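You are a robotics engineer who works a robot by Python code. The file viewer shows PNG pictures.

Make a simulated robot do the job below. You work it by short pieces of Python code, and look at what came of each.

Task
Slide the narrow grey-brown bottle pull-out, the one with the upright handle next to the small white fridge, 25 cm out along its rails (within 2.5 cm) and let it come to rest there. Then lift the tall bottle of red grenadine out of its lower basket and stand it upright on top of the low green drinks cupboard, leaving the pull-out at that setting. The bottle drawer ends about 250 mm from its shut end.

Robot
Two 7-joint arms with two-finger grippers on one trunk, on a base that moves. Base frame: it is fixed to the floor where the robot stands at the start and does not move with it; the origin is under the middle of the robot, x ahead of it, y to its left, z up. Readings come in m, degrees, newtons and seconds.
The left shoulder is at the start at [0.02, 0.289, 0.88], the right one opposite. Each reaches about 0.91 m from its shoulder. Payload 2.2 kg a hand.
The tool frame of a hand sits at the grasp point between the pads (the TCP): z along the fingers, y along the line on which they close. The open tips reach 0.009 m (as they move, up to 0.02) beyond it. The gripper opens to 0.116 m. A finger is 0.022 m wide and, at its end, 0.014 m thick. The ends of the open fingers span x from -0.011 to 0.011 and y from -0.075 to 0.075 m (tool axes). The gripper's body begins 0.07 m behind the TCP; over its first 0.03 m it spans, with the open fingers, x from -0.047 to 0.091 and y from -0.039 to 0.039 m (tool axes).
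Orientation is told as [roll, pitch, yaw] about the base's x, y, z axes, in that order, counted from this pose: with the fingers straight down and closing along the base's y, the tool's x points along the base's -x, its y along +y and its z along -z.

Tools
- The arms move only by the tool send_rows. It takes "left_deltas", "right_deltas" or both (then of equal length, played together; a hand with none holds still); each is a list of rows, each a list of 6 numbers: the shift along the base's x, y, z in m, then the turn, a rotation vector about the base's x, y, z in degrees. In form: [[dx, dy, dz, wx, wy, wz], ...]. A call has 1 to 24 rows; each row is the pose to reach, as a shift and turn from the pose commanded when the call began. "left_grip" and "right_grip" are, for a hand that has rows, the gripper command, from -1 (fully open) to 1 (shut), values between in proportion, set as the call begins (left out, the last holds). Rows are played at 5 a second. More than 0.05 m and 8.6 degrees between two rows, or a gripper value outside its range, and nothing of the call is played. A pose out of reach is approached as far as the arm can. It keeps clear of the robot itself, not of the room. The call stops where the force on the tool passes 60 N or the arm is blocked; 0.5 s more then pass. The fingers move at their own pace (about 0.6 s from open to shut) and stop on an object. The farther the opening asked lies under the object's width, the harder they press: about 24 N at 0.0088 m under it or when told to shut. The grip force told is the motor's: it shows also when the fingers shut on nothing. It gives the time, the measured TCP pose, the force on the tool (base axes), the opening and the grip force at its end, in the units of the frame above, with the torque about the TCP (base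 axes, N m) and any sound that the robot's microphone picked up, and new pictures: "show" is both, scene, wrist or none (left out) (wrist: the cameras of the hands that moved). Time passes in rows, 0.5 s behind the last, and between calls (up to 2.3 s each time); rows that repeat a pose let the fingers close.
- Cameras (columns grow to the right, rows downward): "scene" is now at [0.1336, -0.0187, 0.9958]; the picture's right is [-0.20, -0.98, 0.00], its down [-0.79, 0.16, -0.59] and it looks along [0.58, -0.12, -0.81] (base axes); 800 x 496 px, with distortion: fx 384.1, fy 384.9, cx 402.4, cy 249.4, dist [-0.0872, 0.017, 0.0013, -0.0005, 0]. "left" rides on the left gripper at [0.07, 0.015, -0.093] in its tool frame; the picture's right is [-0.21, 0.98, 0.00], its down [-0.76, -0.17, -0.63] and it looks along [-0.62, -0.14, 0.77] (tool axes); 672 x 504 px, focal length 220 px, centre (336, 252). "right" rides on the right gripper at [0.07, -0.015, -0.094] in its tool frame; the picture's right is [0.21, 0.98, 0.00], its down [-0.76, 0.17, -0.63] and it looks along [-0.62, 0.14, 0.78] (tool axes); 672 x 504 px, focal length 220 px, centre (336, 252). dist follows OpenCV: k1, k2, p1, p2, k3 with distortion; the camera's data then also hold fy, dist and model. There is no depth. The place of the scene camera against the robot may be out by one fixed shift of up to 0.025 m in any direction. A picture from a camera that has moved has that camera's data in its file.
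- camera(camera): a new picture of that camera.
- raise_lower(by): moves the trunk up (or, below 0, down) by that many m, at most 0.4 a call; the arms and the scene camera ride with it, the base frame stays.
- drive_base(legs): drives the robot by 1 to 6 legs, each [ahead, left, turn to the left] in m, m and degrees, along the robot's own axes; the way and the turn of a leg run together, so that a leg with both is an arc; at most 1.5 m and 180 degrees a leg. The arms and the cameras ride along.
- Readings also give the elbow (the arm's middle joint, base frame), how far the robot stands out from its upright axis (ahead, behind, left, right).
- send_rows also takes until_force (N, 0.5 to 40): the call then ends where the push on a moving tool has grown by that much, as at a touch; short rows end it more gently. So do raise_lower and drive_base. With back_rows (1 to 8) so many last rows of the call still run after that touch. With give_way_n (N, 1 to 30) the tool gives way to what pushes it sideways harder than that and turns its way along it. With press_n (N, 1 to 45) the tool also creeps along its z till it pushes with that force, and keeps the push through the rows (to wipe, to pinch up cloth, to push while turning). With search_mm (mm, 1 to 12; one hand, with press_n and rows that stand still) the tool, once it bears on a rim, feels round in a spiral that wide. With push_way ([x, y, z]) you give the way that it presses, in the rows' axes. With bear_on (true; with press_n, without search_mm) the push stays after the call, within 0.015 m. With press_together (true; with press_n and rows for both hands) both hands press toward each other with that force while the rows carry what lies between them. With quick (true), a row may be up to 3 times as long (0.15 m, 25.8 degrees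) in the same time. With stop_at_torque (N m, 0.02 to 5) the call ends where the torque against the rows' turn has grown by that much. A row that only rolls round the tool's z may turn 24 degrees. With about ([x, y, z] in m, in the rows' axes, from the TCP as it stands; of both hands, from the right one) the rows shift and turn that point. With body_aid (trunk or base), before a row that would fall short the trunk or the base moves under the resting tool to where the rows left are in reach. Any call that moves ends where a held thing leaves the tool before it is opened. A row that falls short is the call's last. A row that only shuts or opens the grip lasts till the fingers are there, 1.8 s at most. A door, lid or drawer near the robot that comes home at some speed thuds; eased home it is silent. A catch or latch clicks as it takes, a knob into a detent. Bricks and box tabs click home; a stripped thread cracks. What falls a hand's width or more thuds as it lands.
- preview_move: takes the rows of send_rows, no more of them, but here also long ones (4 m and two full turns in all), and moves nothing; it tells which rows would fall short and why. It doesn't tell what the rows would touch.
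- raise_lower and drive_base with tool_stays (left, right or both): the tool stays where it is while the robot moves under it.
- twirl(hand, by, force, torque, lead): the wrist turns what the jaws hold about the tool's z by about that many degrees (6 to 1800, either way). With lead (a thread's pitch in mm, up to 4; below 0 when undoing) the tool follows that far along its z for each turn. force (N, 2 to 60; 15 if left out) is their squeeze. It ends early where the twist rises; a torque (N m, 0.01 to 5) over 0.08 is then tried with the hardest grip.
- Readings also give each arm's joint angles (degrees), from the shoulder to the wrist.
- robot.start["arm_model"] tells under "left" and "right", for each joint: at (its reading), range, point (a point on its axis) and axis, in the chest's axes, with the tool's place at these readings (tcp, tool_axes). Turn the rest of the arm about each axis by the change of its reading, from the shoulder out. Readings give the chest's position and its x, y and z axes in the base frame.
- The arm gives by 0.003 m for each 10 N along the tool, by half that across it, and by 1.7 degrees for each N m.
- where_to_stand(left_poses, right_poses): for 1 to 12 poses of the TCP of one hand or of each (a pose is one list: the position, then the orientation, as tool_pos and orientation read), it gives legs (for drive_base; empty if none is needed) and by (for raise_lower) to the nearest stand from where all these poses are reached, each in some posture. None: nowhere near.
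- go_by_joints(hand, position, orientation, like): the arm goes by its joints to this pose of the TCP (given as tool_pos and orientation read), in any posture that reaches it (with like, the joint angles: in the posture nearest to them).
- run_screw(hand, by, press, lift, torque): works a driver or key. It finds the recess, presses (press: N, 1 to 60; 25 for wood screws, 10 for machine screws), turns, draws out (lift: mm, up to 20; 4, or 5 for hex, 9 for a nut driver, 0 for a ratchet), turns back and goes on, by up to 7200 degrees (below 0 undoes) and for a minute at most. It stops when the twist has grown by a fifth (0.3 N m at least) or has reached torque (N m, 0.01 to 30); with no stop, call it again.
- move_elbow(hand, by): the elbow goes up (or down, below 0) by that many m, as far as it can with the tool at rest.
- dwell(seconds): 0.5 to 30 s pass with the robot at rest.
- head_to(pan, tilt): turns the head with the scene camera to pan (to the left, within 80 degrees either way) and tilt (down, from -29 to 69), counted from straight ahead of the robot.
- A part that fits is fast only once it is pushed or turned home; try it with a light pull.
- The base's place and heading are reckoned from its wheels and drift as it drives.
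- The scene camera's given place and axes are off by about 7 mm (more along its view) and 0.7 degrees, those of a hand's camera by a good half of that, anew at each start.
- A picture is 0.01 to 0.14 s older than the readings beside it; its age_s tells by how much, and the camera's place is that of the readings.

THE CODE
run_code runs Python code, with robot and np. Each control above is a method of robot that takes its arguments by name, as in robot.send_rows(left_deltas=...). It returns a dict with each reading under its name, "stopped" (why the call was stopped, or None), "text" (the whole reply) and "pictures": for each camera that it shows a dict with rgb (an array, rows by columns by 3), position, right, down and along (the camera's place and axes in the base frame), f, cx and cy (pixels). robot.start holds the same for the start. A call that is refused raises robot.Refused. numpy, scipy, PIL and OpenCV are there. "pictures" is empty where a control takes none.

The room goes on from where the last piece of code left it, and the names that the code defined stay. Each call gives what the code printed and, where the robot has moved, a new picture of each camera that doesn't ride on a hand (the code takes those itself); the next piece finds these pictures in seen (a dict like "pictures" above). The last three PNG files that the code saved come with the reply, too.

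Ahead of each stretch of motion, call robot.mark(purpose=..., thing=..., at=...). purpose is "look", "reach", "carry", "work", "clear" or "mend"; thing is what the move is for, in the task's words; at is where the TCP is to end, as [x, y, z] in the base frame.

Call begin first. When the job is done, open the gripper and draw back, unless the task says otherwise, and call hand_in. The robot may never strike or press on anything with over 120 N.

Request:
begin()

```text
The code runs in /workdir/runs/start0.
time_s: 0.0
left_tool_pos: [0.339, 0.2131, 0.5565]
left_orientation: [0.1, 0.2, -0.1]
left_contact_force: [0.6, 0.7, -0.5]
left_moment: [0.02, -0.03, 0.0]
left_opening: 0.1143
left_gripper_force: 0.1
left_joint angles: [133.1, -10.3, 8.9, 131.6, 36.4, -0.6, -22.8]
left_elbow: [0.2995, 0.2185, 1.1018]
right_tool_pos: [0.368, -0.1602, 0.5971]
right_orientation: [0.1, 0.0, 0.0]
right_contact_force: [-0.6, 0.1, 0.4]
right_moment: [-0.01, -0.01, 0.0]
right_opening: 0.1145
right_gripper_force: 0.1
right_joint angles: [133.7, 2.8, 25.4, 125.9, -61.8, -22.8, 76.2]
right_elbow: [0.3018, -0.2951, 1.1112]
trunk travel left (down, up): [-0.023, 0.467]
robot x, y, heading: [0.001, 0.0005, -0.3]
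stands out: [0.415, 0.312, 0.355, 0.365]
chest position: [0.0032, -0.0004, 0.8778]
chest axes: [[1.0, 0.0, -0.0038], [0.0, 1.0, 0.0002], [0.0038, -0.0002, 1.0]]
head pan, tilt: [-11.4, 53.5]
at 0 s; pictures: scene
```

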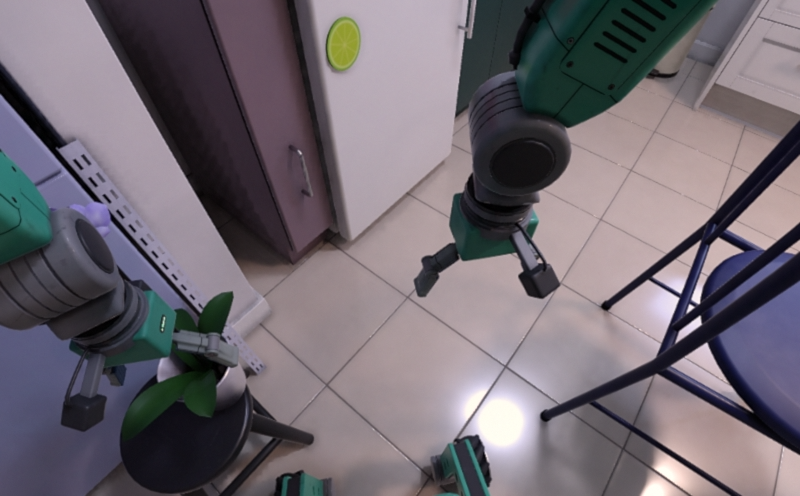

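```python
from PIL import Image
import json
print(robot.start.keys())
print(robot.start['text'])
def save(p,name,scale=1):
    im=Image.fromarray(p['rgb'])
    if scale!=1: im=im.resize((int(im.width*scale),int(im.height*scale)),Image.LANCZOS)
    im.save(name)
P={}
for c in ['scene','left','right']:
    r=robot.camera(camera=c)
    p=r['pictures'][c]; P[c+'0']=p
    print({k:v for k,v in p.items() if k!='rgb'})
    save(p,c+'0.png',2 if c=='scene' else 1.5)
print(robot.start['arm_model'])
```

```text
dict_keys(['stopped', 'text', 'time_s', 'left_tool_pos', 'left_orientation', 'left_contact_force', 'left_moment', 'left_opening', 'left_gripper_force', 'left_joint angles', 'left_elbow', 'right_tool_pos', 'right_orientation', 'right_contact_force', 'right_moment', 'right_opening', 'right_gripper_force', 'right_joint angles', 'right_elbow', 'trunk travel left (down, up)', 'robot x, y, heading', 'stands out', 'chest position', 'chest axes', 'head pan, tilt', 'pictures', 'arm_model'])
time_s: 0.0
left_tool_pos: [0.339, 0.2131, 0.5565]
left_orientation: [0.1, 0.2, -0.1]
left_contact_force: [0.6, 0.7, -0.5]
left_moment: [0.02, -0.03, 0.0]
left_opening: 0.1143
left_gripper_force: 0.1
left_joint angles: [133.1, -10.3, 8.9, 131.6, 36.4, -0.6, -22.8]
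left_elbow: [0.2995, 0.2185, 1.1018]
right_tool_pos: [0.368, -0.1602, 0.5971]
right_orientation: [0.1, 0.0, 0.0]
right_contact_force: [-0.6, 0.1, 0.4]
right_moment: [-0.01, -0.01, 0.0]
right_opening: 0.1145
right_gripper_force: 0.1
right_joint angles: [133.7, 2.8, 25.4, 125.9, -61.8, -22.8, 76.2]
right_elbow: [0.3018, -0.2951, 1.1112]
trunk travel left (down, up): [-0.023, 0.467]
robot x, y, heading: [0.001, 0.0005, -0.3]
stands out: [0.415, 0.312, 0.355, 0.365]
chest position: [0.0032, -0.0004, 0.8778]
chest axes: [[1.0, 0.0, -0.0038], [0.0, 1.0, 0.0002], [0.0038, -0.0002, 1.0]]
head pan, tilt: [-11.4, 53.5]
{'position': array([ 0.1336, -0.0187,  0.9958]), 'right': array([-1.982e-01, -9.802e-01,  6.000e-04]), 'down': array([-0.7902,  0.1594, -0.5918]), 'along': array([ 0.58  , -0.1178, -0.8061]), 'f': 384.1, 'cx': 402.4, 'cy': 249.4, 'fy': 384.9, 'dist': array([-0.0872,  0.017 ,  0.0013, -0.0005,  0.    ]), 'model': 'radial', 'age_s': 0.03}
{'position': array([0.2683, 0.2284, 0.6503]), 'right': array([0.2147, 0.9767, 0.    ]), 'down': array([ 0.7569, -0.1664,  0.632 ]), 'along': array([ 0.6173, -0.1356, -0.775 ]), 'f': 220.4, 'cx': 336.0, 'cy': 252.0, 'age_s': 0.033}
{'position': array([ 0.297 , -0.1759,  0.6918]), 'right': array([-0.2143,  0.9767,  0.    ]), 'down': array([0.7569, 0.166 , 0.6322]), 'along': array([ 0.6175,  0.1355, -0.7749]), 'f': 220.4, 'cx': 336.0, 'cy': 252.0, 'age_s': 0.039}
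{'left': {'at': [133.08, -10.27, 8.95, 131.6, 36.4, -0.59, -22.82], 'range': [[-66.0, 170.0], [-23.0, 147.0], [-147.0, 147.0], [2.0, 144.0], [-164.0, 164.0], [-115.0, 115.0], [-172.0, 172.0]], 'point': [[0.0167, 0.2158, 0.0011], [0.0167, 0.2887, 0.0011], [0.0949, 0.2693, 0.0747], [0.2979, 0.2191, 0.2236], [0.3301, 0.2121, 0.1165], [0.3337, 0.213, -0.1119], [0.3341, 0.213, -0.1669]], 'axis': [[0.0, -1.0, 0.0002], [-0.6857, 0.0001, 0.7279], [-0.7162, 0.1782, -0.6747], [0.2348, 0.972, 0.0075], [-0.016, -0.0038, 0.9999], [0.3878, -0.9218, 0.0027], [-0.0065, 0.0002, 1.0]], 'slides': [False, False, False, False, False, False, False], 'tcp': [0.3351, 0.213, -0.3195], 'tool_axes': [[-1.0, 0.0, -0.0065], [0.0, 1.0, -0.0002], [0.0065, -0.0002, -1.0]]}, 'right': {'at': [133.72, 2.77, 25.44, 125.85, -61.85, -22.79, 76.21], 'range': [[-66.0, 170.0], [-23.0, 147.0], [-147.0, 147.0], [2.0, 144.0], [-164.0, 164.0], [-115.0, 115.0], [-172.0, 172.0]], 'point': [[0.0167, -0.2155, 0.0011], [0.0167, -0.2884, 0.0011], [0.0952, -0.2937, 0.0768], [0.2986, -0.2926, 0.2335], [0.3392, -0.2455, 0.1404], [0.3617, -0.1596, -0.0701], [0.3621, -0.1596, -0.1251]], 'axis': [[0.0, -1.0, 0.0002], [0.6939, -0.0001, -0.7201], [0.7193, -0.0483, 0.693], [-0.2666, 0.902, 0.3395], [0.0987, 0.376, -0.9214], [0.9711, -0.2385, 0.0067], [0.0068, -0.0003, -1.0]], 'slides': [False, False, False, False, False, False, False], 'tcp': [0.3631, -0.1597, -0.2777], 'tool_axes': [[-1.0, 0.0001, -0.0068], [0.0001, 1.0, -0.0002], [0.0068, -0.0003, -1.0]]}}
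at 0 s; pictures: scene0.png, left0.png, right0.png
```

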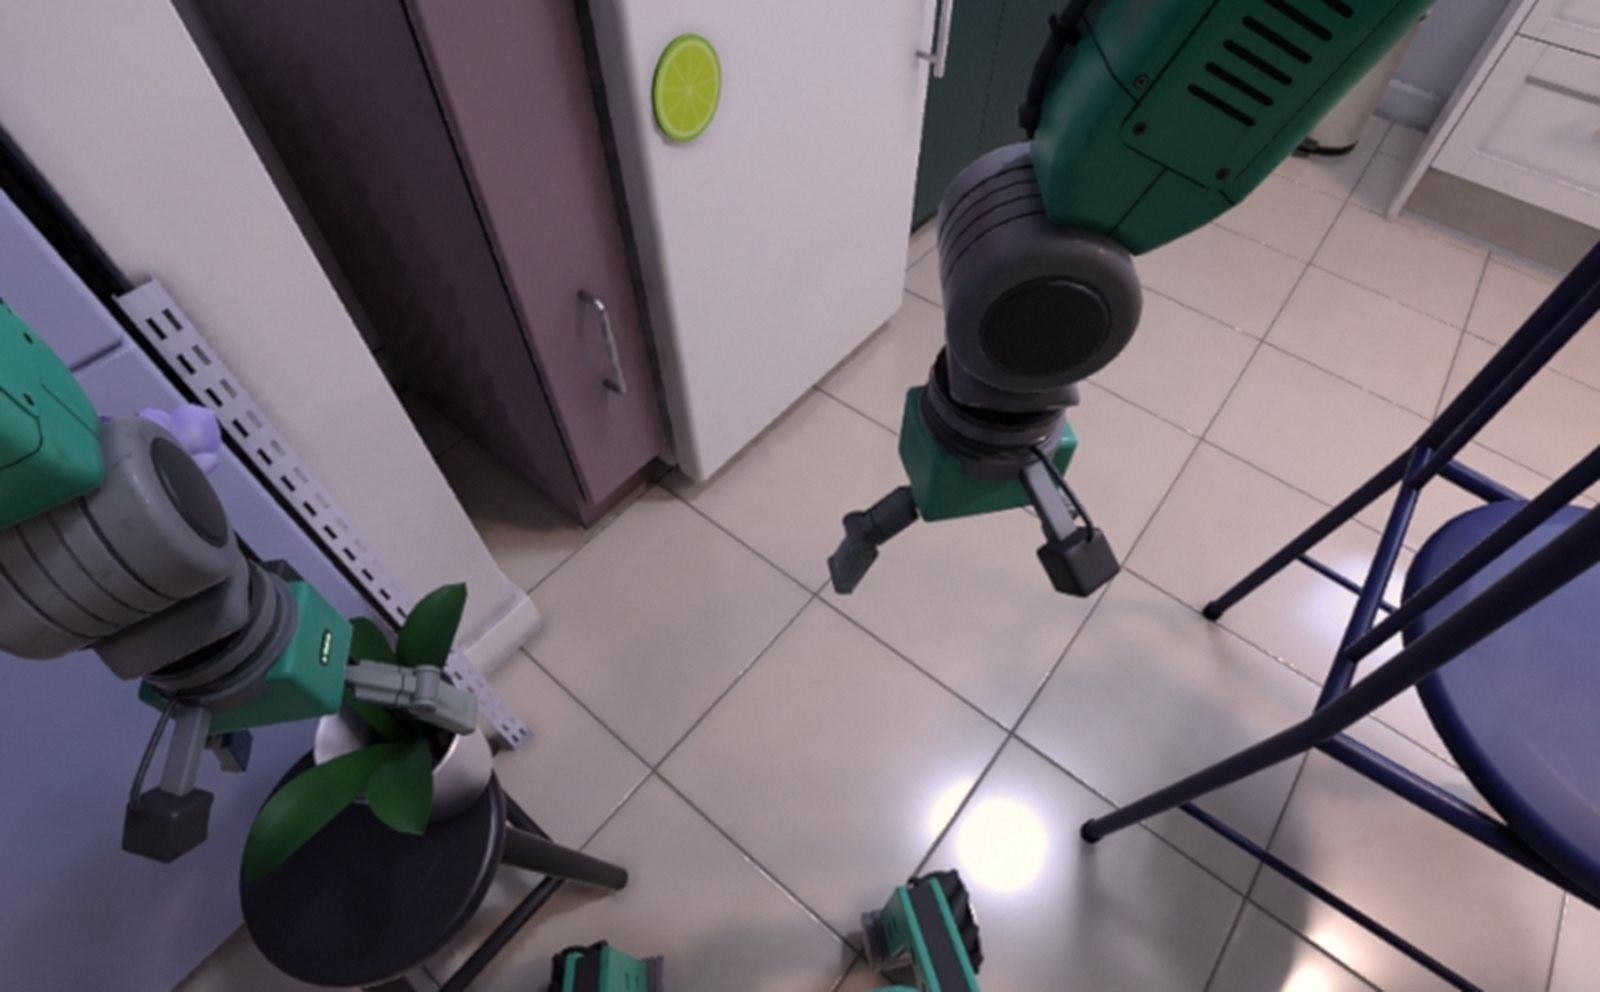

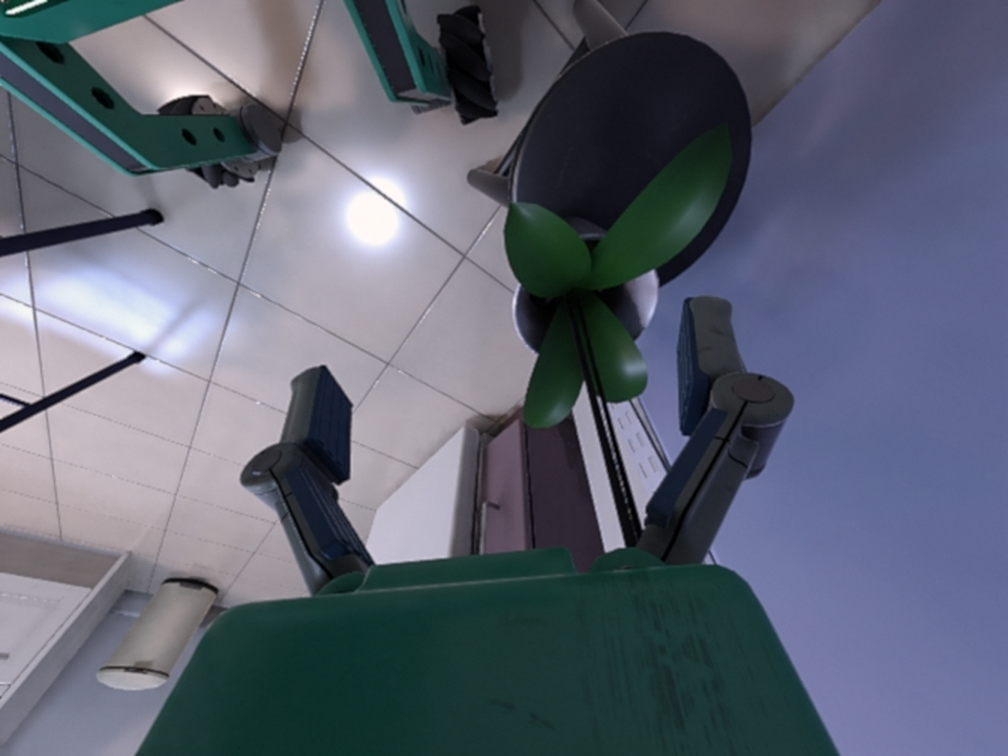

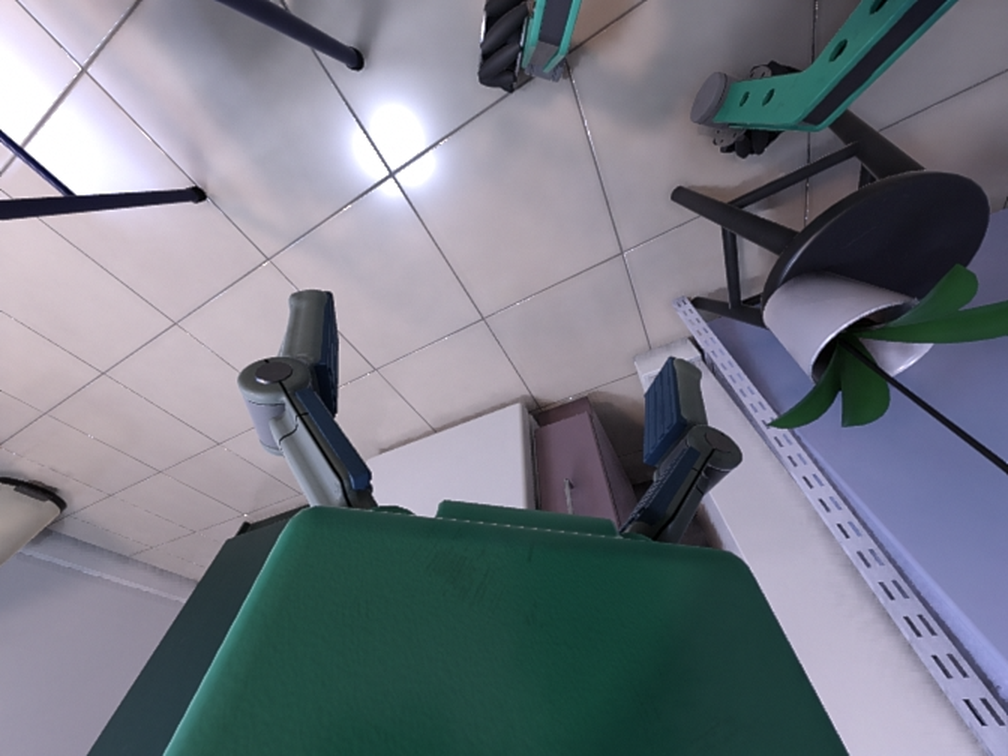

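```python
import cv2
def ray(p,u,v):
    if 'dist' in p:
        K=np.array([[p['f'],0,p['cx']],[0,p.get('fy',p['f']),p['cy']],[0,0,1]])
        x,y=cv2.undistortPointsIter(np.array([[[u,v]]],float),K,np.array(p['dist']),None,None,(cv2.TERM_CRITERIA_COUNT|cv2.TERM_CRITERIA_EPS,100,1e-9))[0,0]
    else:
        x=(u-p['cx'])/p['f']; y=(v-p['cy'])/p['f']
    d=np.array(p['right'])*x+np.array(p['down'])*y+np.array(p['along'])
    return np.array(p['position']),d/np.linalg.norm(d)
def onz(p,u,v,z=0):
    o,d=ray(p,u,v); return o+d*(z-o[2])/d[2]
def onplane(p,u,v,p0,n):
    o,d=ray(p,u,v); return o+d*np.dot(np.array(p0)-o,n)/np.dot(d,n)
def proj(p,X):
    X=np.atleast_2d(np.array(X,float))-np.array(p['position'])
    x=X@p['right']/(X@p['along']); y=X@p['down']/(X@p['along'])
    if 'dist' in p:
        k1,k2,p1,p2,k3=p['dist']; r2=x*x+y*y; s=1+k1*r2+k2*r2**2+k3*r2**3
        x,y=x*s+2*p1*x*y+p2*(r2+2*x*x), y*s+p1*(r2+2*y*y)+2*p2*x*y
    return np.c_[x*p['f']+p['cx'],y*p.get('fy',p['f'])+p['cy']]
def tri(obs):
    A=np.zeros((3,3));b=np.zeros(3);R=[]
    for p,u,v in obs:
        o,d=ray(p,u,v);M=np.eye(3)-np.outer(d,d);A+=M;b+=M@o;R.append((o,M))
    X=np.linalg.solve(A,b)
    return X,[round(float(np.linalg.norm(M@(X-o))),4) for o,M in R]
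def crop(p,box,name,s=4,gain=1):
    a=np.clip(p['rgb'].astype(float)*gain,0,255).astype(np.uint8)
    im=Image.fromarray(a).crop(box); im=im.resize((im.width*s,im.height*s),Image.BICUBIC); im.save(name)
np.set_printoptions(precision=4,suppress=True)
p=P['scene0']
for n,(u,v) in dict(fr_l=(700,483),fr_r=(900,312),po_l=(587,527),po_r=(665,470),wall=(540,625),st_leg=(622,880),rail=(520,748),ch1=(1090,832),ch2=(1212,612),wheelR=(935,880),wheelL=(590,950),kitchen=(1393,215),t1=(653,770),t2=(816,593),t3=(1012,732),t4=(1122,566),t5=(1201,438),t6=(1262,340),green=(912,235)).items():
    print(n,onz(p,u/2,v/2))
robot.mark(purpose='look',thing='the pull-out, the fridge and the green drinks cupboard',at=[0.368,-0.160,0.597])
r=robot.head_to(pan=-5,tilt=20)
P['s1']=r['pictures']['scene']; save(P['s1'],'s1.png',2)
```

```text
fr_l [ 0.9154 -0.0026  0.    ]
fr_r [ 1.2607 -0.4391  0.    ]
po_l [0.8642 0.1831 0.    ]
po_r [0.954  0.0513 0.    ]
wall [0.7042 0.2571 0.    ]
st_leg [0.3384 0.1631 0.    ]
rail [0.5256 0.2849 0.    ]
ch1 [ 0.2762 -0.4111  0.    ]
ch2 [ 0.5265 -0.717   0.    ]
wheelR [ 0.2648 -0.2053  0.    ]
wheelL [0.2689 0.2055 0.    ]
kitchen [ 1.4031 -1.726   0.    ]
t1 [0.4642 0.1137 0.    ]
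t2 [ 0.678  -0.1463  0.    ]
t3 [ 0.4192 -0.3585  0.    ]
t4 [ 0.629  -0.6162  0.    ]
t5 [ 0.8426 -0.8717  0.    ]
t6 [ 1.0535 -1.129  -0.    ]
green [ 1.5043 -0.5358  0.    ]
at 1 s; pictures: scene, s1.png
```

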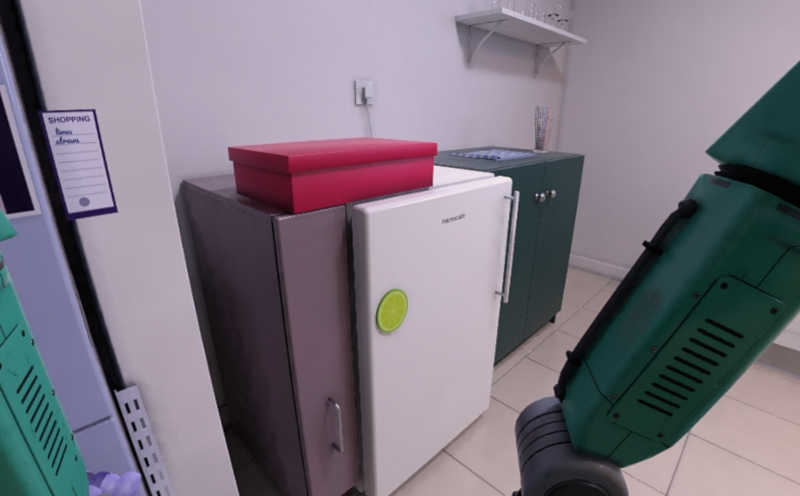

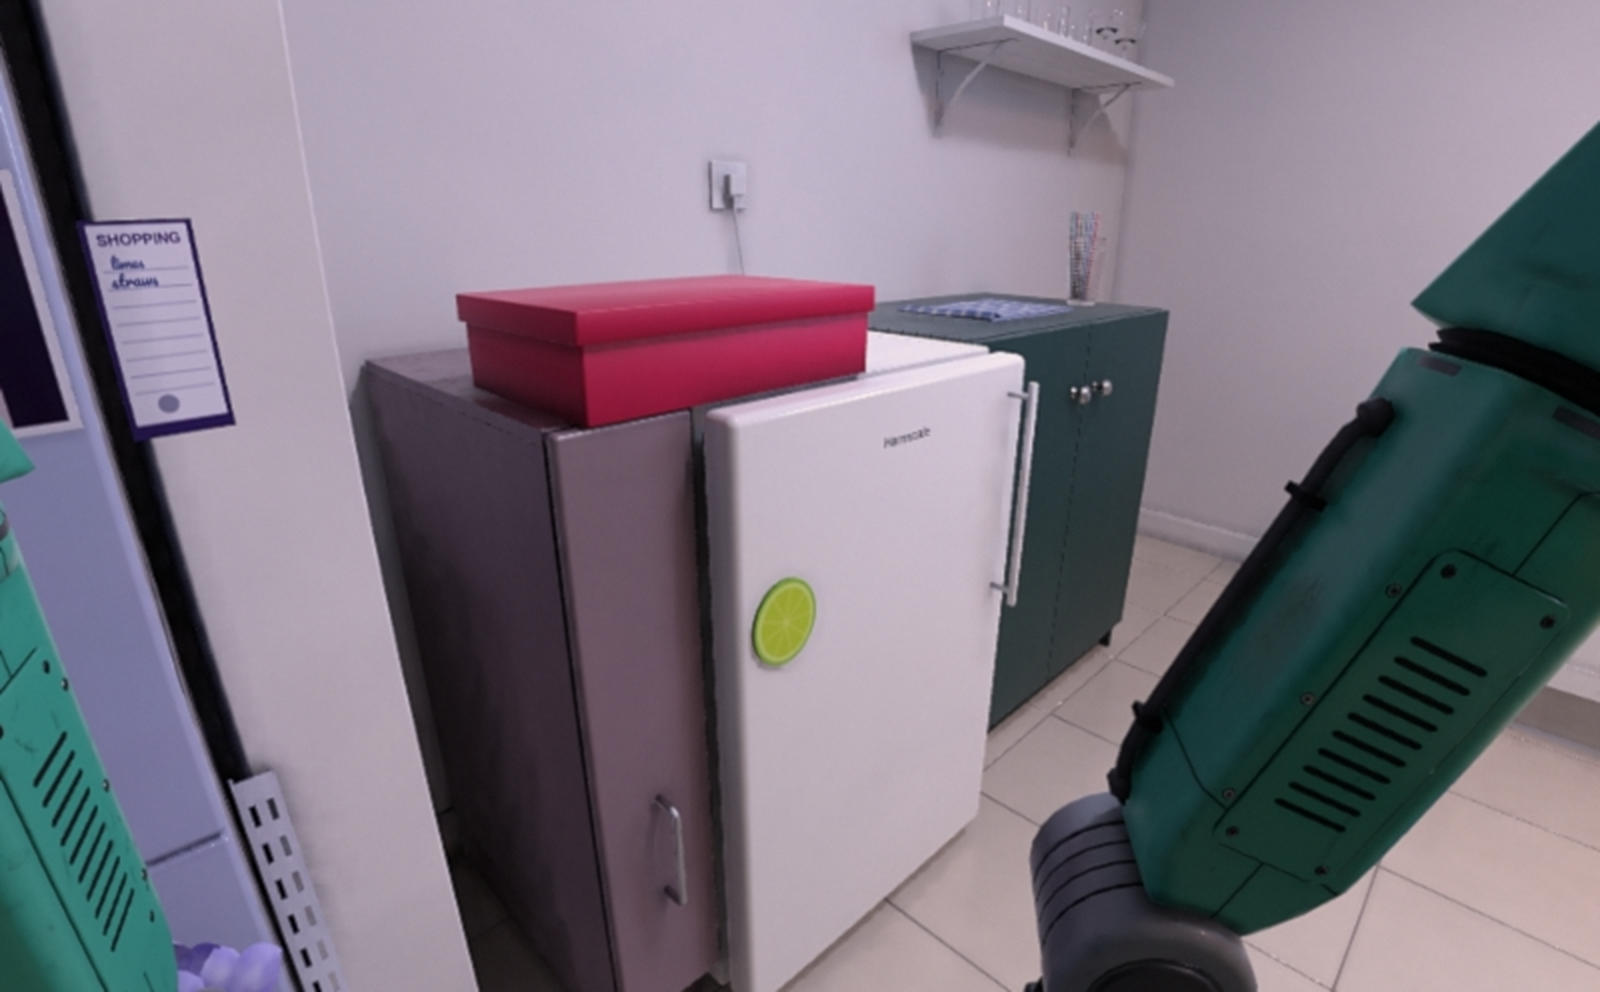

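```python
robot.mark(purpose='look',thing='the free floor in front of the pull-out and the green drinks cupboard',at=[0.368,-0.160,0.597])
r=robot.head_to(pan=-68,tilt=45)
P['s2']=r['pictures']['scene']; save(P['s2'],'s2.png',2)
print({k:v for k,v in P['s1'].items() if k!='rgb'})
print({k:v for k,v in P['s2'].items() if k!='rgb'})
```

```text
{'position': array([ 0.1661, -0.0112,  1.0611]), 'right': array([-0.0883, -0.9961,  0.0002]), 'down': array([-0.345 ,  0.0304, -0.9381]), 'along': array([ 0.9344, -0.0829, -0.3463]), 'f': 384.1, 'cx': 402.4, 'cy': 249.4, 'fy': 384.9, 'dist': array([-0.0872,  0.017 ,  0.0013, -0.0005,  0.    ]), 'model': 'radial', 'age_s': 0.024}
{'position': array([ 0.0812, -0.0974,  1.0106]), 'right': array([-0.9275, -0.3739,  0.0034]), 'down': array([-0.2673,  0.6568, -0.7051]), 'along': array([ 0.2614, -0.6549, -0.7091]), 'f': 384.1, 'cx': 402.4, 'cy': 249.4, 'fy': 384.9, 'dist': array([-0.0872,  0.017 ,  0.0013, -0.0005,  0.    ]), 'model': 'radial', 'age_s': 0.025}
at 3 s; pictures: scene, s2.png
```

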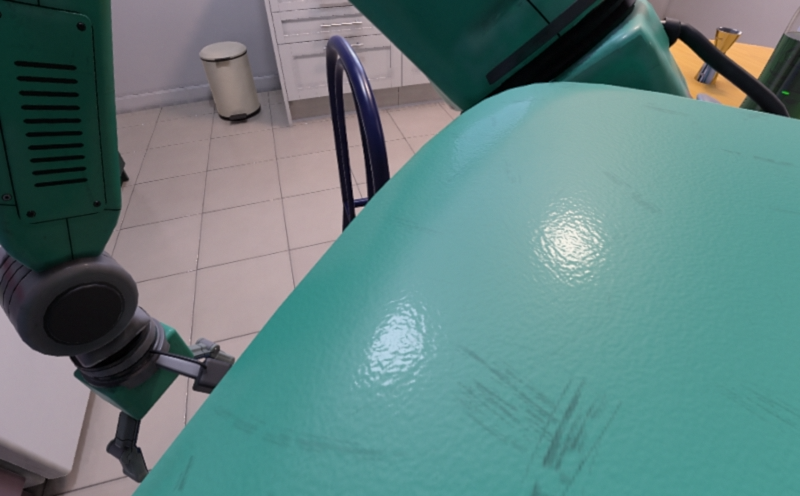

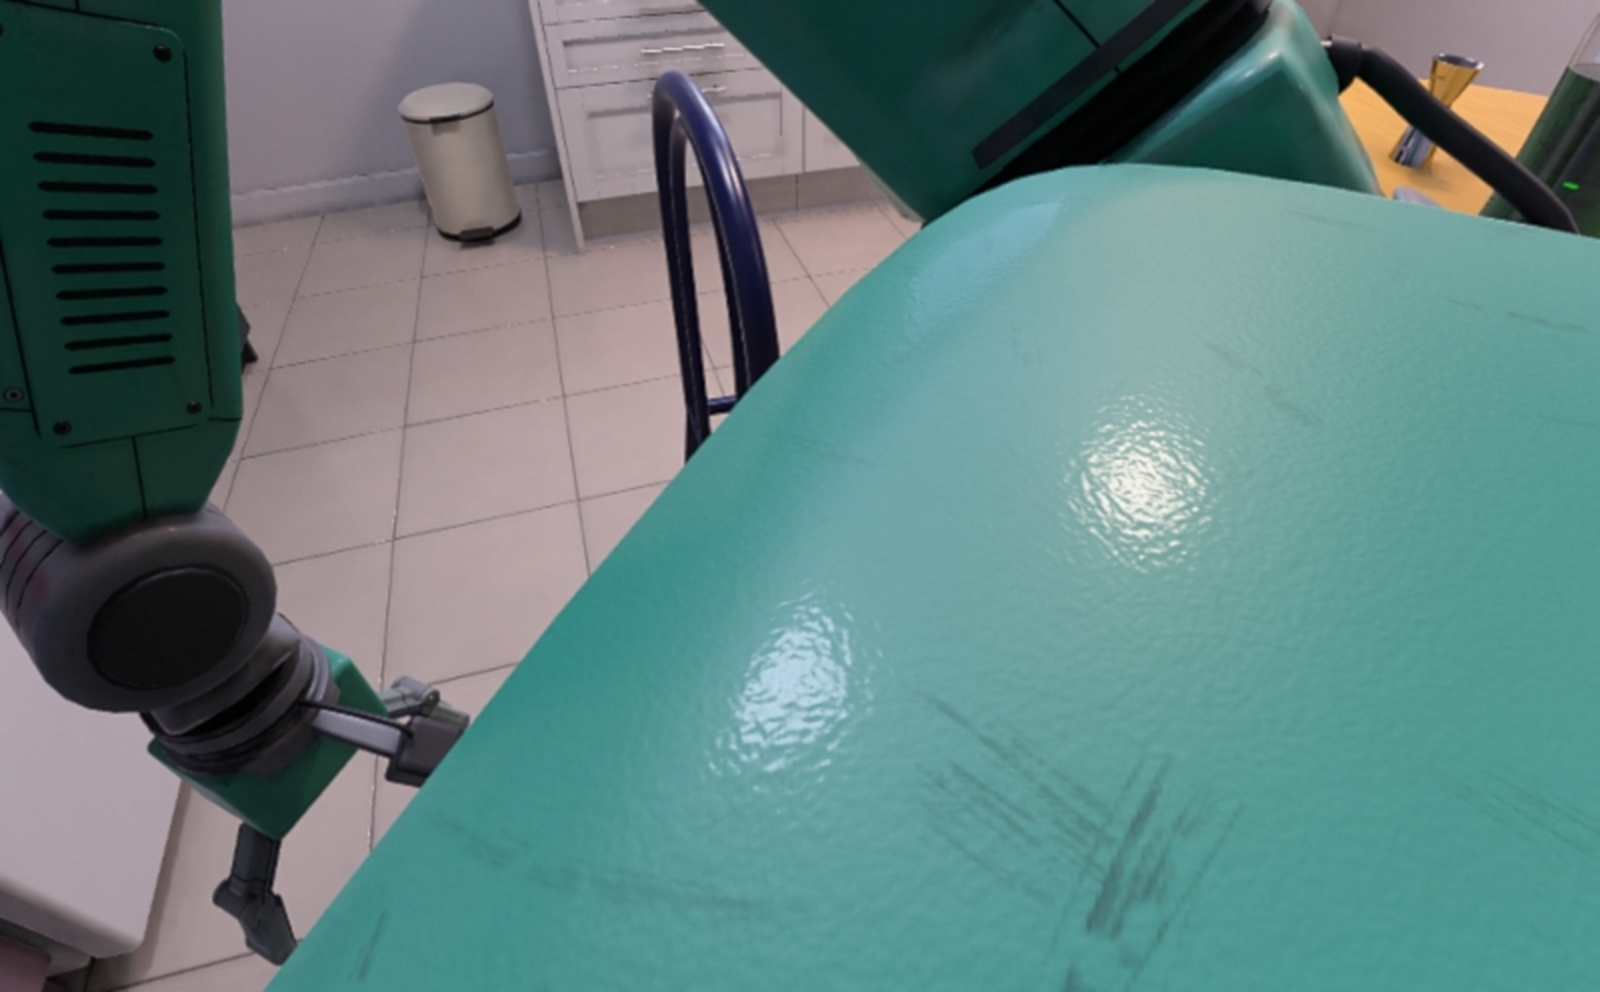

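```python
th=np.radians(-50.5)
U=np.array([np.cos(th),np.sin(th),0]); N=np.array([-np.sin(th),np.cos(th),0]); Z=np.array([0,0,1.])
def toR(X): X=np.array(X); return np.array([X@U,X@N,X@Z]).T
def fromR(u,n,z): return U*u+N*n+Z*z
def ortho(p,name,ur=(-0.8,1.6),nr=(-0.8,1.2),z=0,res=0.002,grid=True):
    us=np.arange(ur[0],ur[1],res); ns=np.arange(nr[1],nr[0],-res)
    uu,nn=np.meshgrid(us,ns)
    X=uu.reshape(-1,1)*U+nn.reshape(-1,1)*N+Z*z
    q=proj(p,X); D=X-p['position']; dep=D@p['along']
    bad=(dep<0.01)|(dep/np.linalg.norm(D,axis=1)<(0.55 if 'dist' in p else 0.3))
    q[bad]=-10
    im=cv2.remap(p['rgb'],q[:,0].reshape(uu.shape).astype(np.float32),q[:,1].reshape(uu.shape).astype(np.float32),cv2.INTER_CUBIC)
    im=np.ascontiguousarray(im)
    if grid:
        for u in np.arange(np.ceil(ur[0]*5)/5,ur[1],0.2):
            x=int(round((u-ur[0])/res)); cv2.putText(im,'%.1f'%u,(x,12),0,0.45,(255,255,0),1)
            for n in np.arange(np.ceil(nr[0]*5)/5,nr[1],0.2):
                y=int(round((nr[1]-n)/res)); cv2.drawMarker(im,(x,y),(255,0,0),0,8,1); cv2.putText(im,'%.1f'%n,(0,y),0,0.45,(255,255,0),1)
    if name: Image.fromarray(im).save(name)
    return im
for k in ['scene0','left0','right0']: ortho(P[k],'o_'+k+'.png')
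```

```text
at 3 s; pictures: o_scene0.png, o_left0.png, o_right0.png
```

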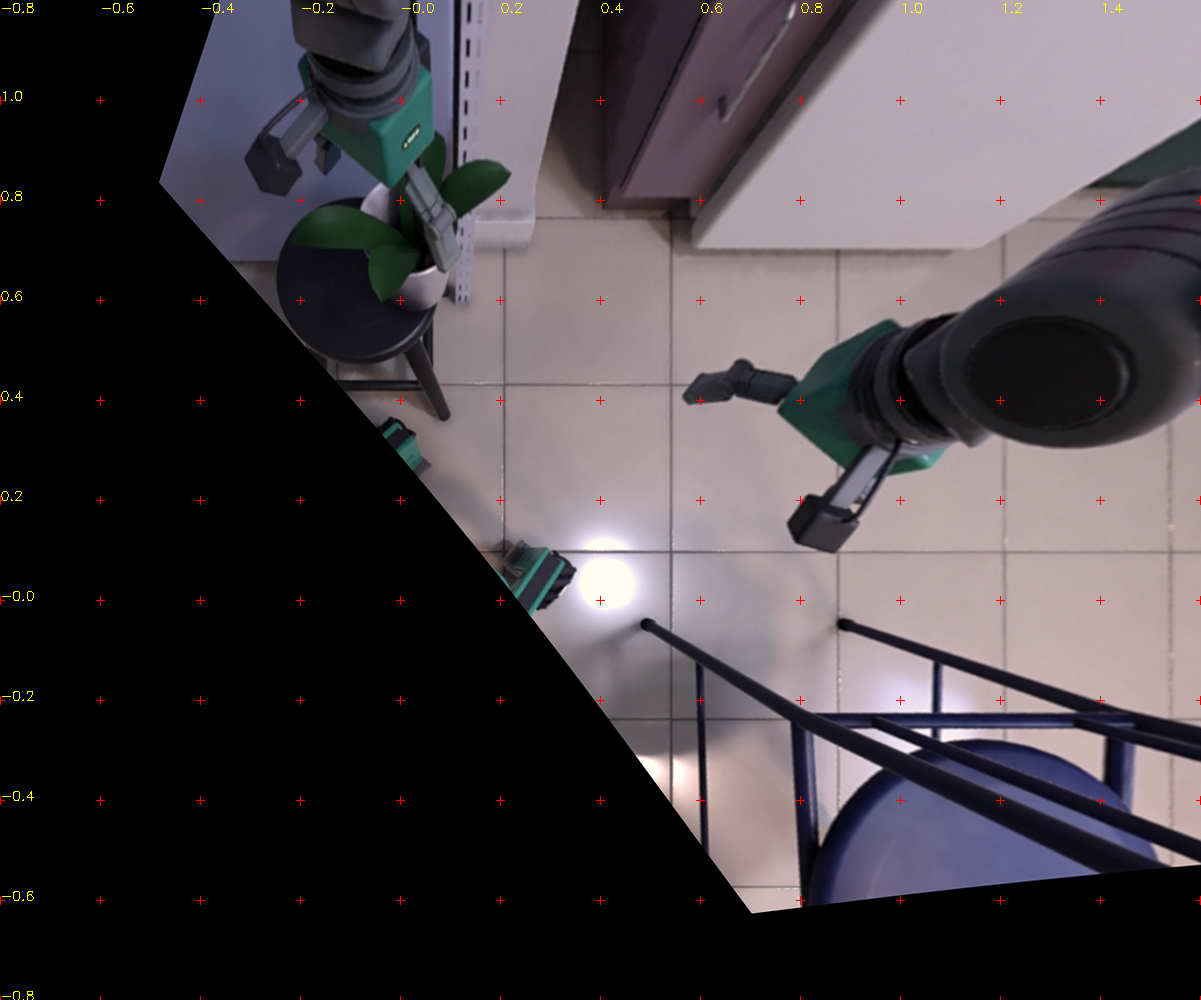

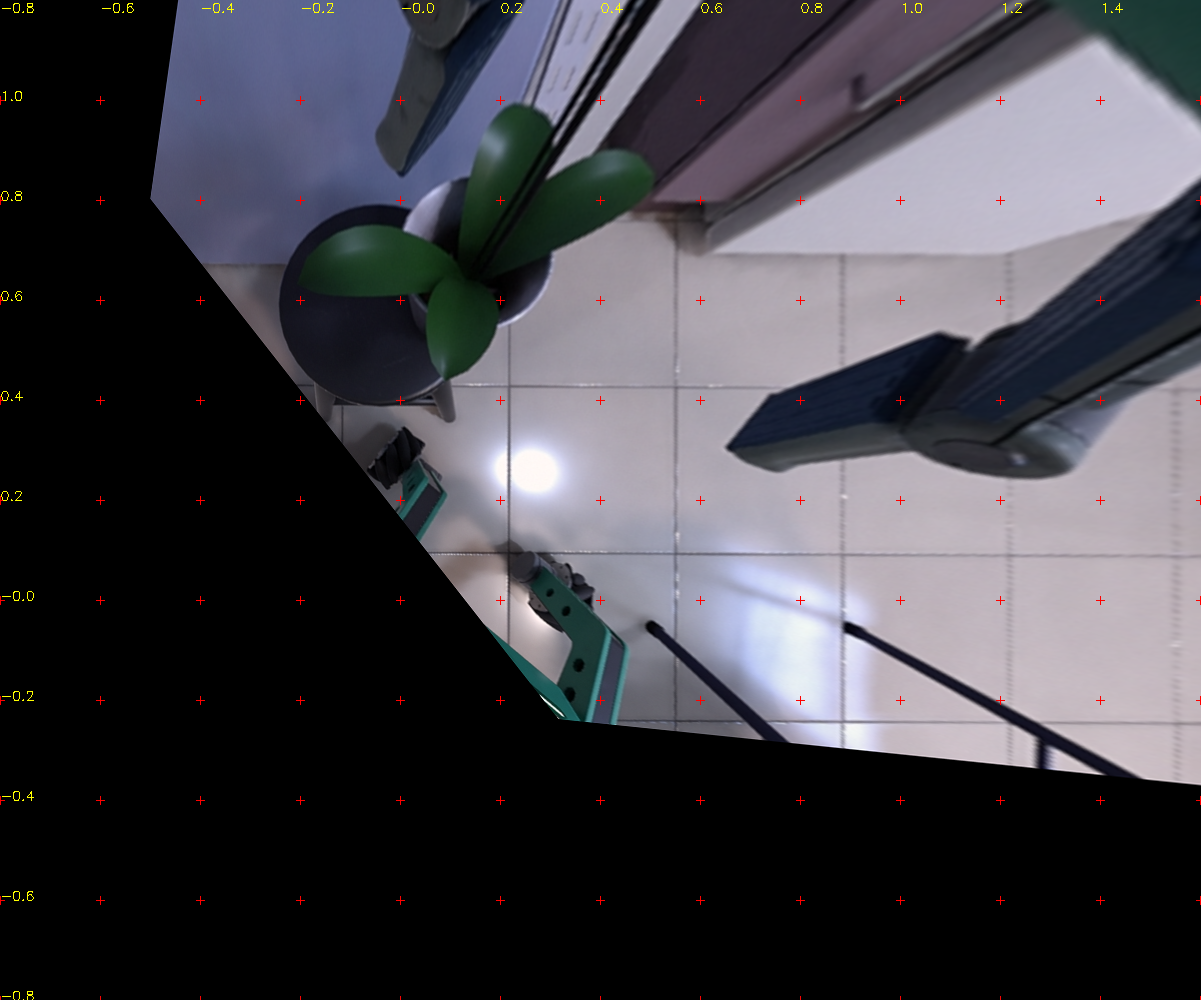

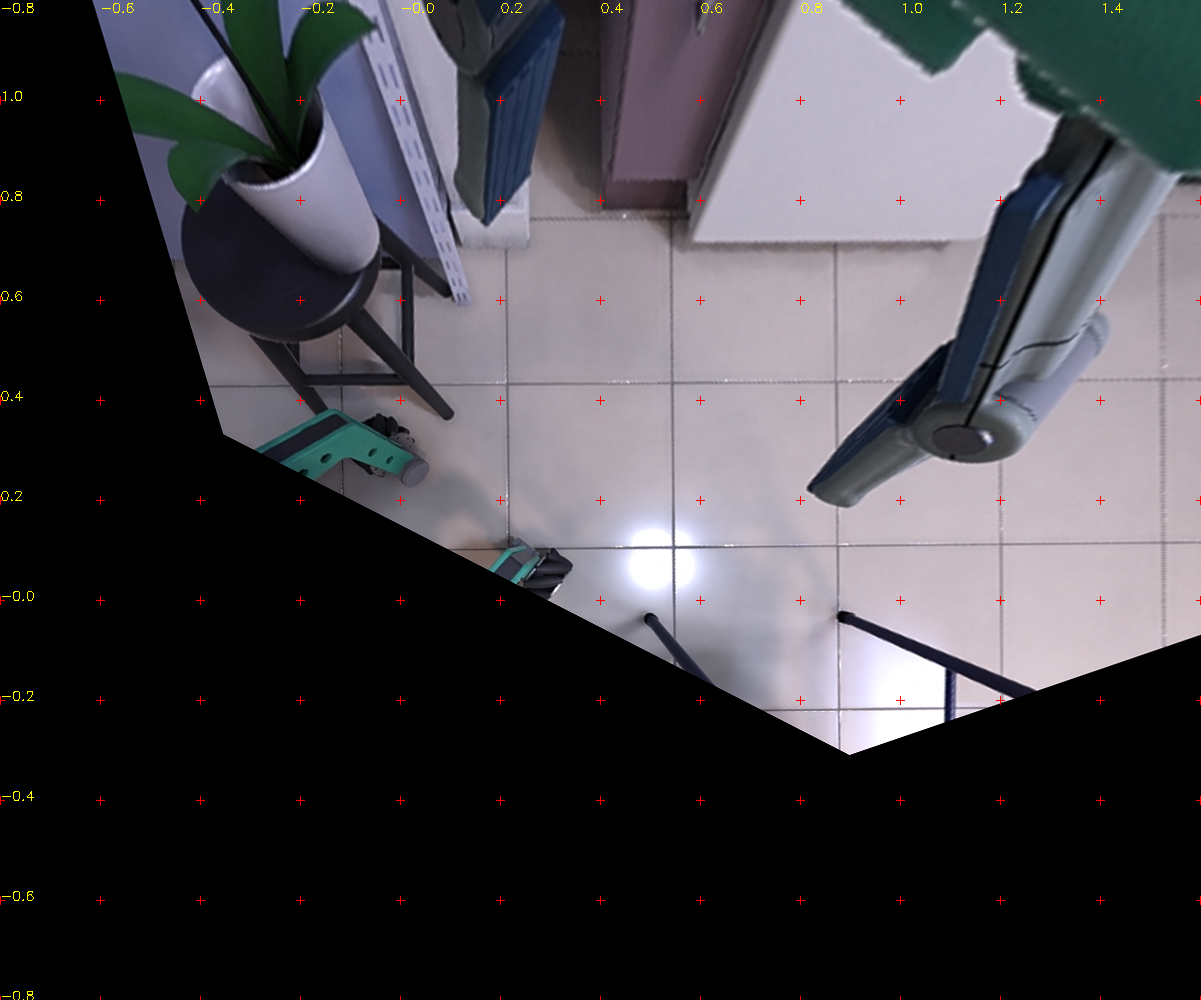

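```python
s0,s1,s2,l0,r0=[P[k] for k in ['scene0','s1','s2','left0','right0']]
crop(s0,(260,120,360,280),'c1.png',7,1.5)
crop(r0,(330,250,430,360),'c2.png',9,1.5)
crop(s1,(290,380,390,496),'c3.png',9,1.5)
# base
for z in (0.0,0.06):
    print('wheelR outer', onz(s0,982/2,940/2,z), onz(r0,480/1.5,60/1.5,z),'front',onz(r0,505/1.5,92/1.5,z))
    print('wheelL outer', onz(s0,552/2,970/2,z), onz(l0,497/1.5,100/1.5,z),'front',onz(l0,475/1.5,123/1.5,z))
print('leg knee R',tri([(l0,135/1.5,172/1.5),(s0,945/2,990/2)]))
print('handle low post',[toR(x) if i==0 else x for i,x in enumerate(tri([(s0,609/2,384/2),(r0,567/1.5,483/1.5),(l0,497/1.5,507/1.5),(s1,670/2,892/2)]))])
for nm,pp,u,v,n in [('door TL',s1,552,435,0.765),('door TR',s1,690,412,0.765),('door BL',s0,593,503,0.765),('door BR',s0,661,452,0.765),('fr TL',s1,722,415,0.70),('fr TR',s1,1024,358,0.70),('fr handle top',s1,1034,383,0.655),('fr handle bot',s1,1011,605,0.655),('post up',s0,585,296,0.765),('post lo',s0,609,384,0.765),('post up',s1,660,803,0.765),('post lo',s1,670,892,0.765),('green TR',s1,1168,311,0.78),('green BR',s1,1122,617,0.78),('green foot',s1,1105,646,0.78),('green TL',s1,985,342,0.78),('box',s1,587,427,0.78),('box top',s1,577,313,0.78),('chair top',s2,675,75,-0.07),('chair top',s2,675,75,-0.1),('chair top',s2,675,75,-0.13)]:
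    print(nm,toR(onplane(pp,u/2,v/2,N*n,N)))
print('green foot',toR(onz(s1,1105/2,646/2)),toR(onz(s2,250/2,362/2)))
print('bin',toR(onz(s2,480/2,245/2)),'kitchen',toR(onz(s2,580/2,252/2)),'wall',toR(onz(s2,320/2,212/2)))
print(toR(s2['position']),toR(s0['position']))
```

```text
wheelR outer [ 0.1902 -0.2403  0.    ] [ 0.2495 -0.2235  0.    ] front [ 0.2771 -0.1786  0.    ]
wheelL outer [0.2558 0.2498 0.    ] [0.2565 0.2203 0.    ] front [0.2758 0.1805 0.    ]
wheelR outer [ 0.1868 -0.2269  0.06  ] [ 0.2536 -0.2193  0.06  ] front [ 0.2789 -0.1784  0.06  ]
wheelL outer [0.2484 0.2336 0.06  ] [0.2576 0.221  0.06  ] front [0.2752 0.1849 0.06  ]
leg knee R (array([ 0.1912, -0.1478,  0.251 ]), [0.0455, 0.0455])
handle low post [array([0.4827, 0.7209, 0.2998]), [0.0025, 0.006, 0.0048, 0.0049]]
door TL [0.4229 0.765  0.8742]
door TR [0.5796 0.765  0.8681]
door BL [0.4236 0.765  0.0639]
door BR [0.565  0.765  0.0514]
fr TL [0.5708 0.7    0.8779]
fr TR [1.143  0.7    0.8657]
fr handle top [1.0976 0.655  0.8412]
fr handle bot [1.097  0.655  0.4881]
post up [0.5075 0.765  0.4005]
post lo [0.5068 0.765  0.2505]
post up [0.5029 0.765  0.3997]
post lo [0.5048 0.765  0.2512]
green TR [1.9158 0.78   0.8734]
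green BR [1.9235 0.78   0.0924]
green foot [1.8398 0.78   0.0417]
green TL [1.1595 0.78   0.8784]
box [0.4672 0.78   0.8704]
box top [0.4676 0.78   0.9792]
chair top [ 0.5903 -0.07    0.8813]
chair top [ 0.787  -0.1     0.8265]
chair top [ 0.9836 -0.13    0.7716]
green foot [1.9103 0.8069 0.    ] [1.9164 0.8156 0.    ]
bin [2.3364 0.2727 0.    ] kitchen [2.1948 0.0004 0.    ] wall [2.7627 0.773  0.    ]
[0.1268 0.0007 1.0106] [0.0994 0.0912 0.9958]
at 3 s; pictures: c1.png, c2.png, c3.png
```

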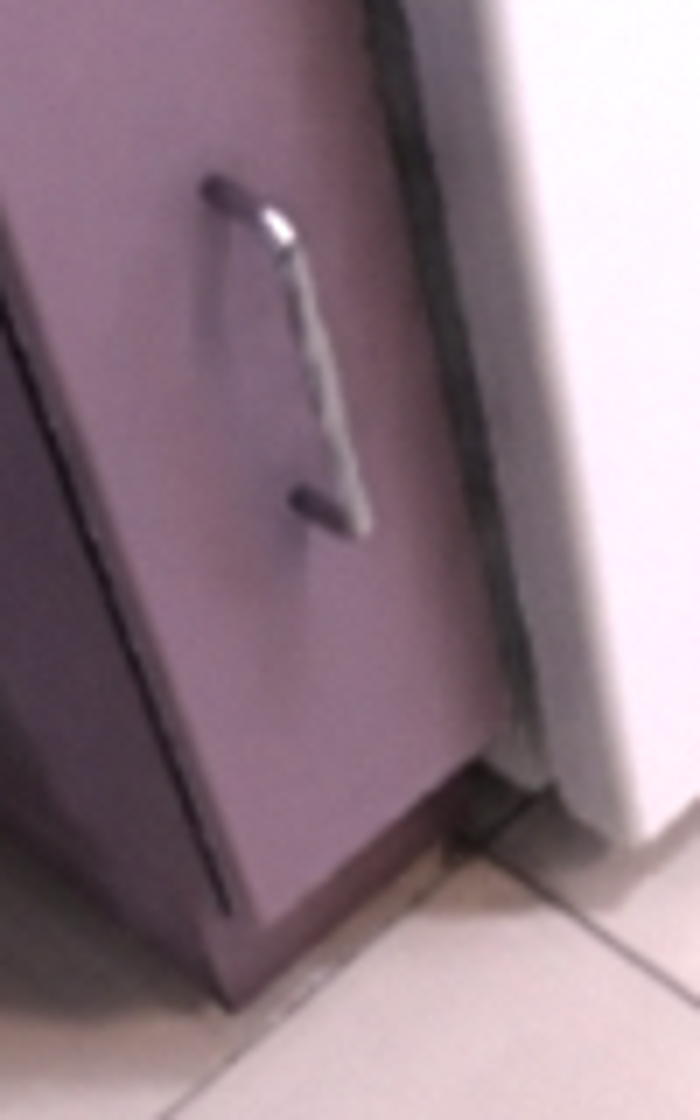

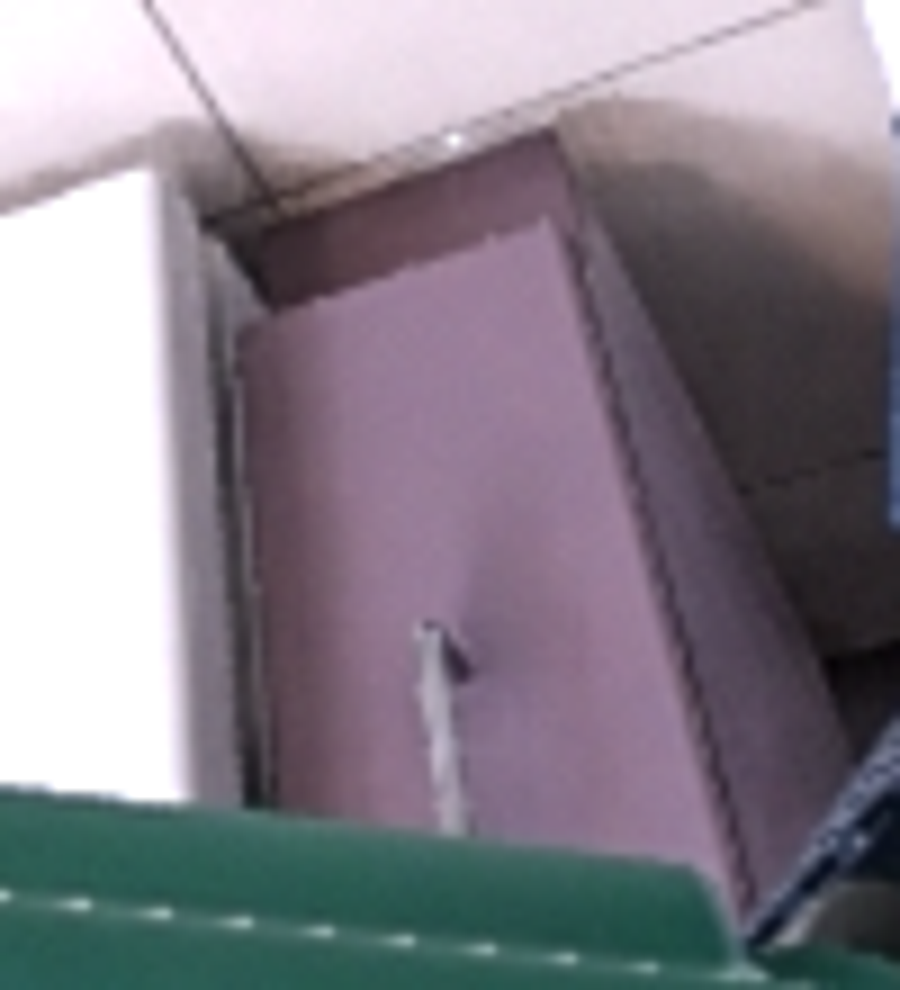

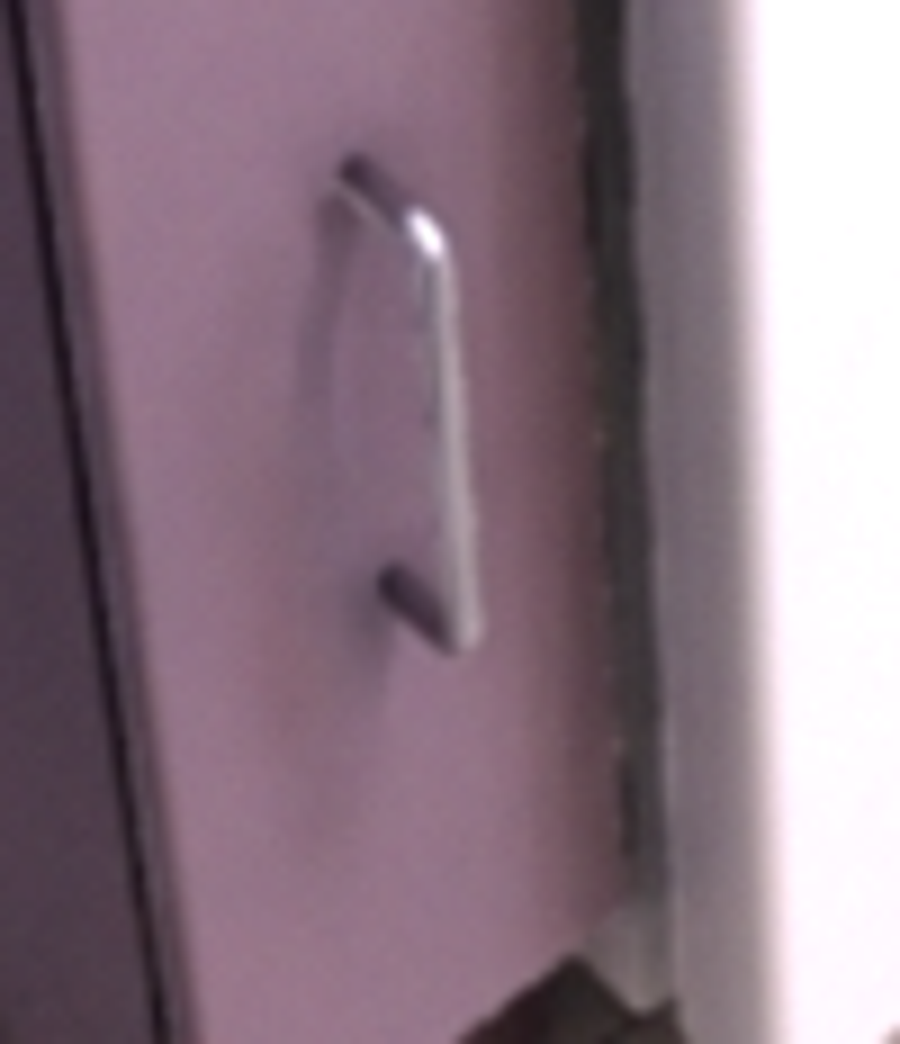

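```python
from scipy.spatial.transform import Rotation as Rot, Slerp
R0=np.diag([-1.,1,-1])
def ori2R(o): return Rot.from_euler('xyz',o,degrees=True).as_matrix()@R0
def R2ori(R): return Rot.from_matrix(R@R0).as_euler('xyz',degrees=True)
last=r
def pose(h,rr=None):
    rr=rr or last
    return np.array(rr[h+'_tool_pos']),ori2R(rr[h+'_orientation'])
def rows_of(p0,Rs0,poses):
    return [list(map(float,np.r_[p-p0,Rot.from_matrix(R@Rs0.T).as_rotvec(degrees=True)])) for p,R in poses]
def interp(p0,Ra,p1,Rb,ds=0.04,da=7,n=None):
    rv=Rot.from_matrix(Rb@Ra.T).as_rotvec()
    n=n or max(1,int(np.ceil(max(np.linalg.norm(p1-p0)/ds,np.degrees(np.linalg.norm(rv))/da))))
    return [(p0+(p1-p0)*t,Rot.from_rotvec(rv*t).as_matrix()@Ra) for t in np.arange(1,n+1)/n]
AM=robot.start['arm_model']
def fk(h,q):
    m=AM[h]; T=np.eye(4); pts=[]
    for i in range(7):
        a=np.array(m['axis'][i]); a=a/np.linalg.norm(a); c=np.array(m['point'][i])
        pts.append(T[:3,:3]@c+T[:3,3])
        Rm=Rot.from_rotvec(a*np.radians(q[i]-m['at'][i])).as_matrix()
        M=np.eye(4); M[:3,:3]=Rm; M[:3,3]=c-Rm@c; T=T@M
    tcp=T[:3,:3]@np.array(m['tcp'])+T[:3,3]
    return tcp,T[:3,:3]@np.array(m['tool_axes']).T,np.array(pts)
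p0,Ra=pose('right')
az=np.radians(205); d=np.array([np.cos(az),np.sin(az),0])
ax=np.cross([0,0,-1],d)
Rb=Rot.from_rotvec(ax*np.radians(62)).as_matrix()@Ra
p1=np.array([0.25,-0.26,0.68])
print(Rb[:,2],'wrist',p1-0.208*Rb[:,2],'cam',p1+Rb@[0.07,-0.015,-0.094],toR(p1))
rows=rows_of(p0,Ra,interp(p0,Ra,p1,Rb))
pv=robot.preview_move(right_deltas=rows); print(pv)
```

```text
[-0.8016 -0.3712 -0.4687] wrist [ 0.4167 -0.1828  0.7775] cam [ 0.289  -0.2244  0.7857] [0.3596 0.0275 0.68  ]
{'stopped': None, 'text': 'every row is in reach', 'every row is in reach': '', 'pictures': {}}
at 3 s; pictures: scene
```

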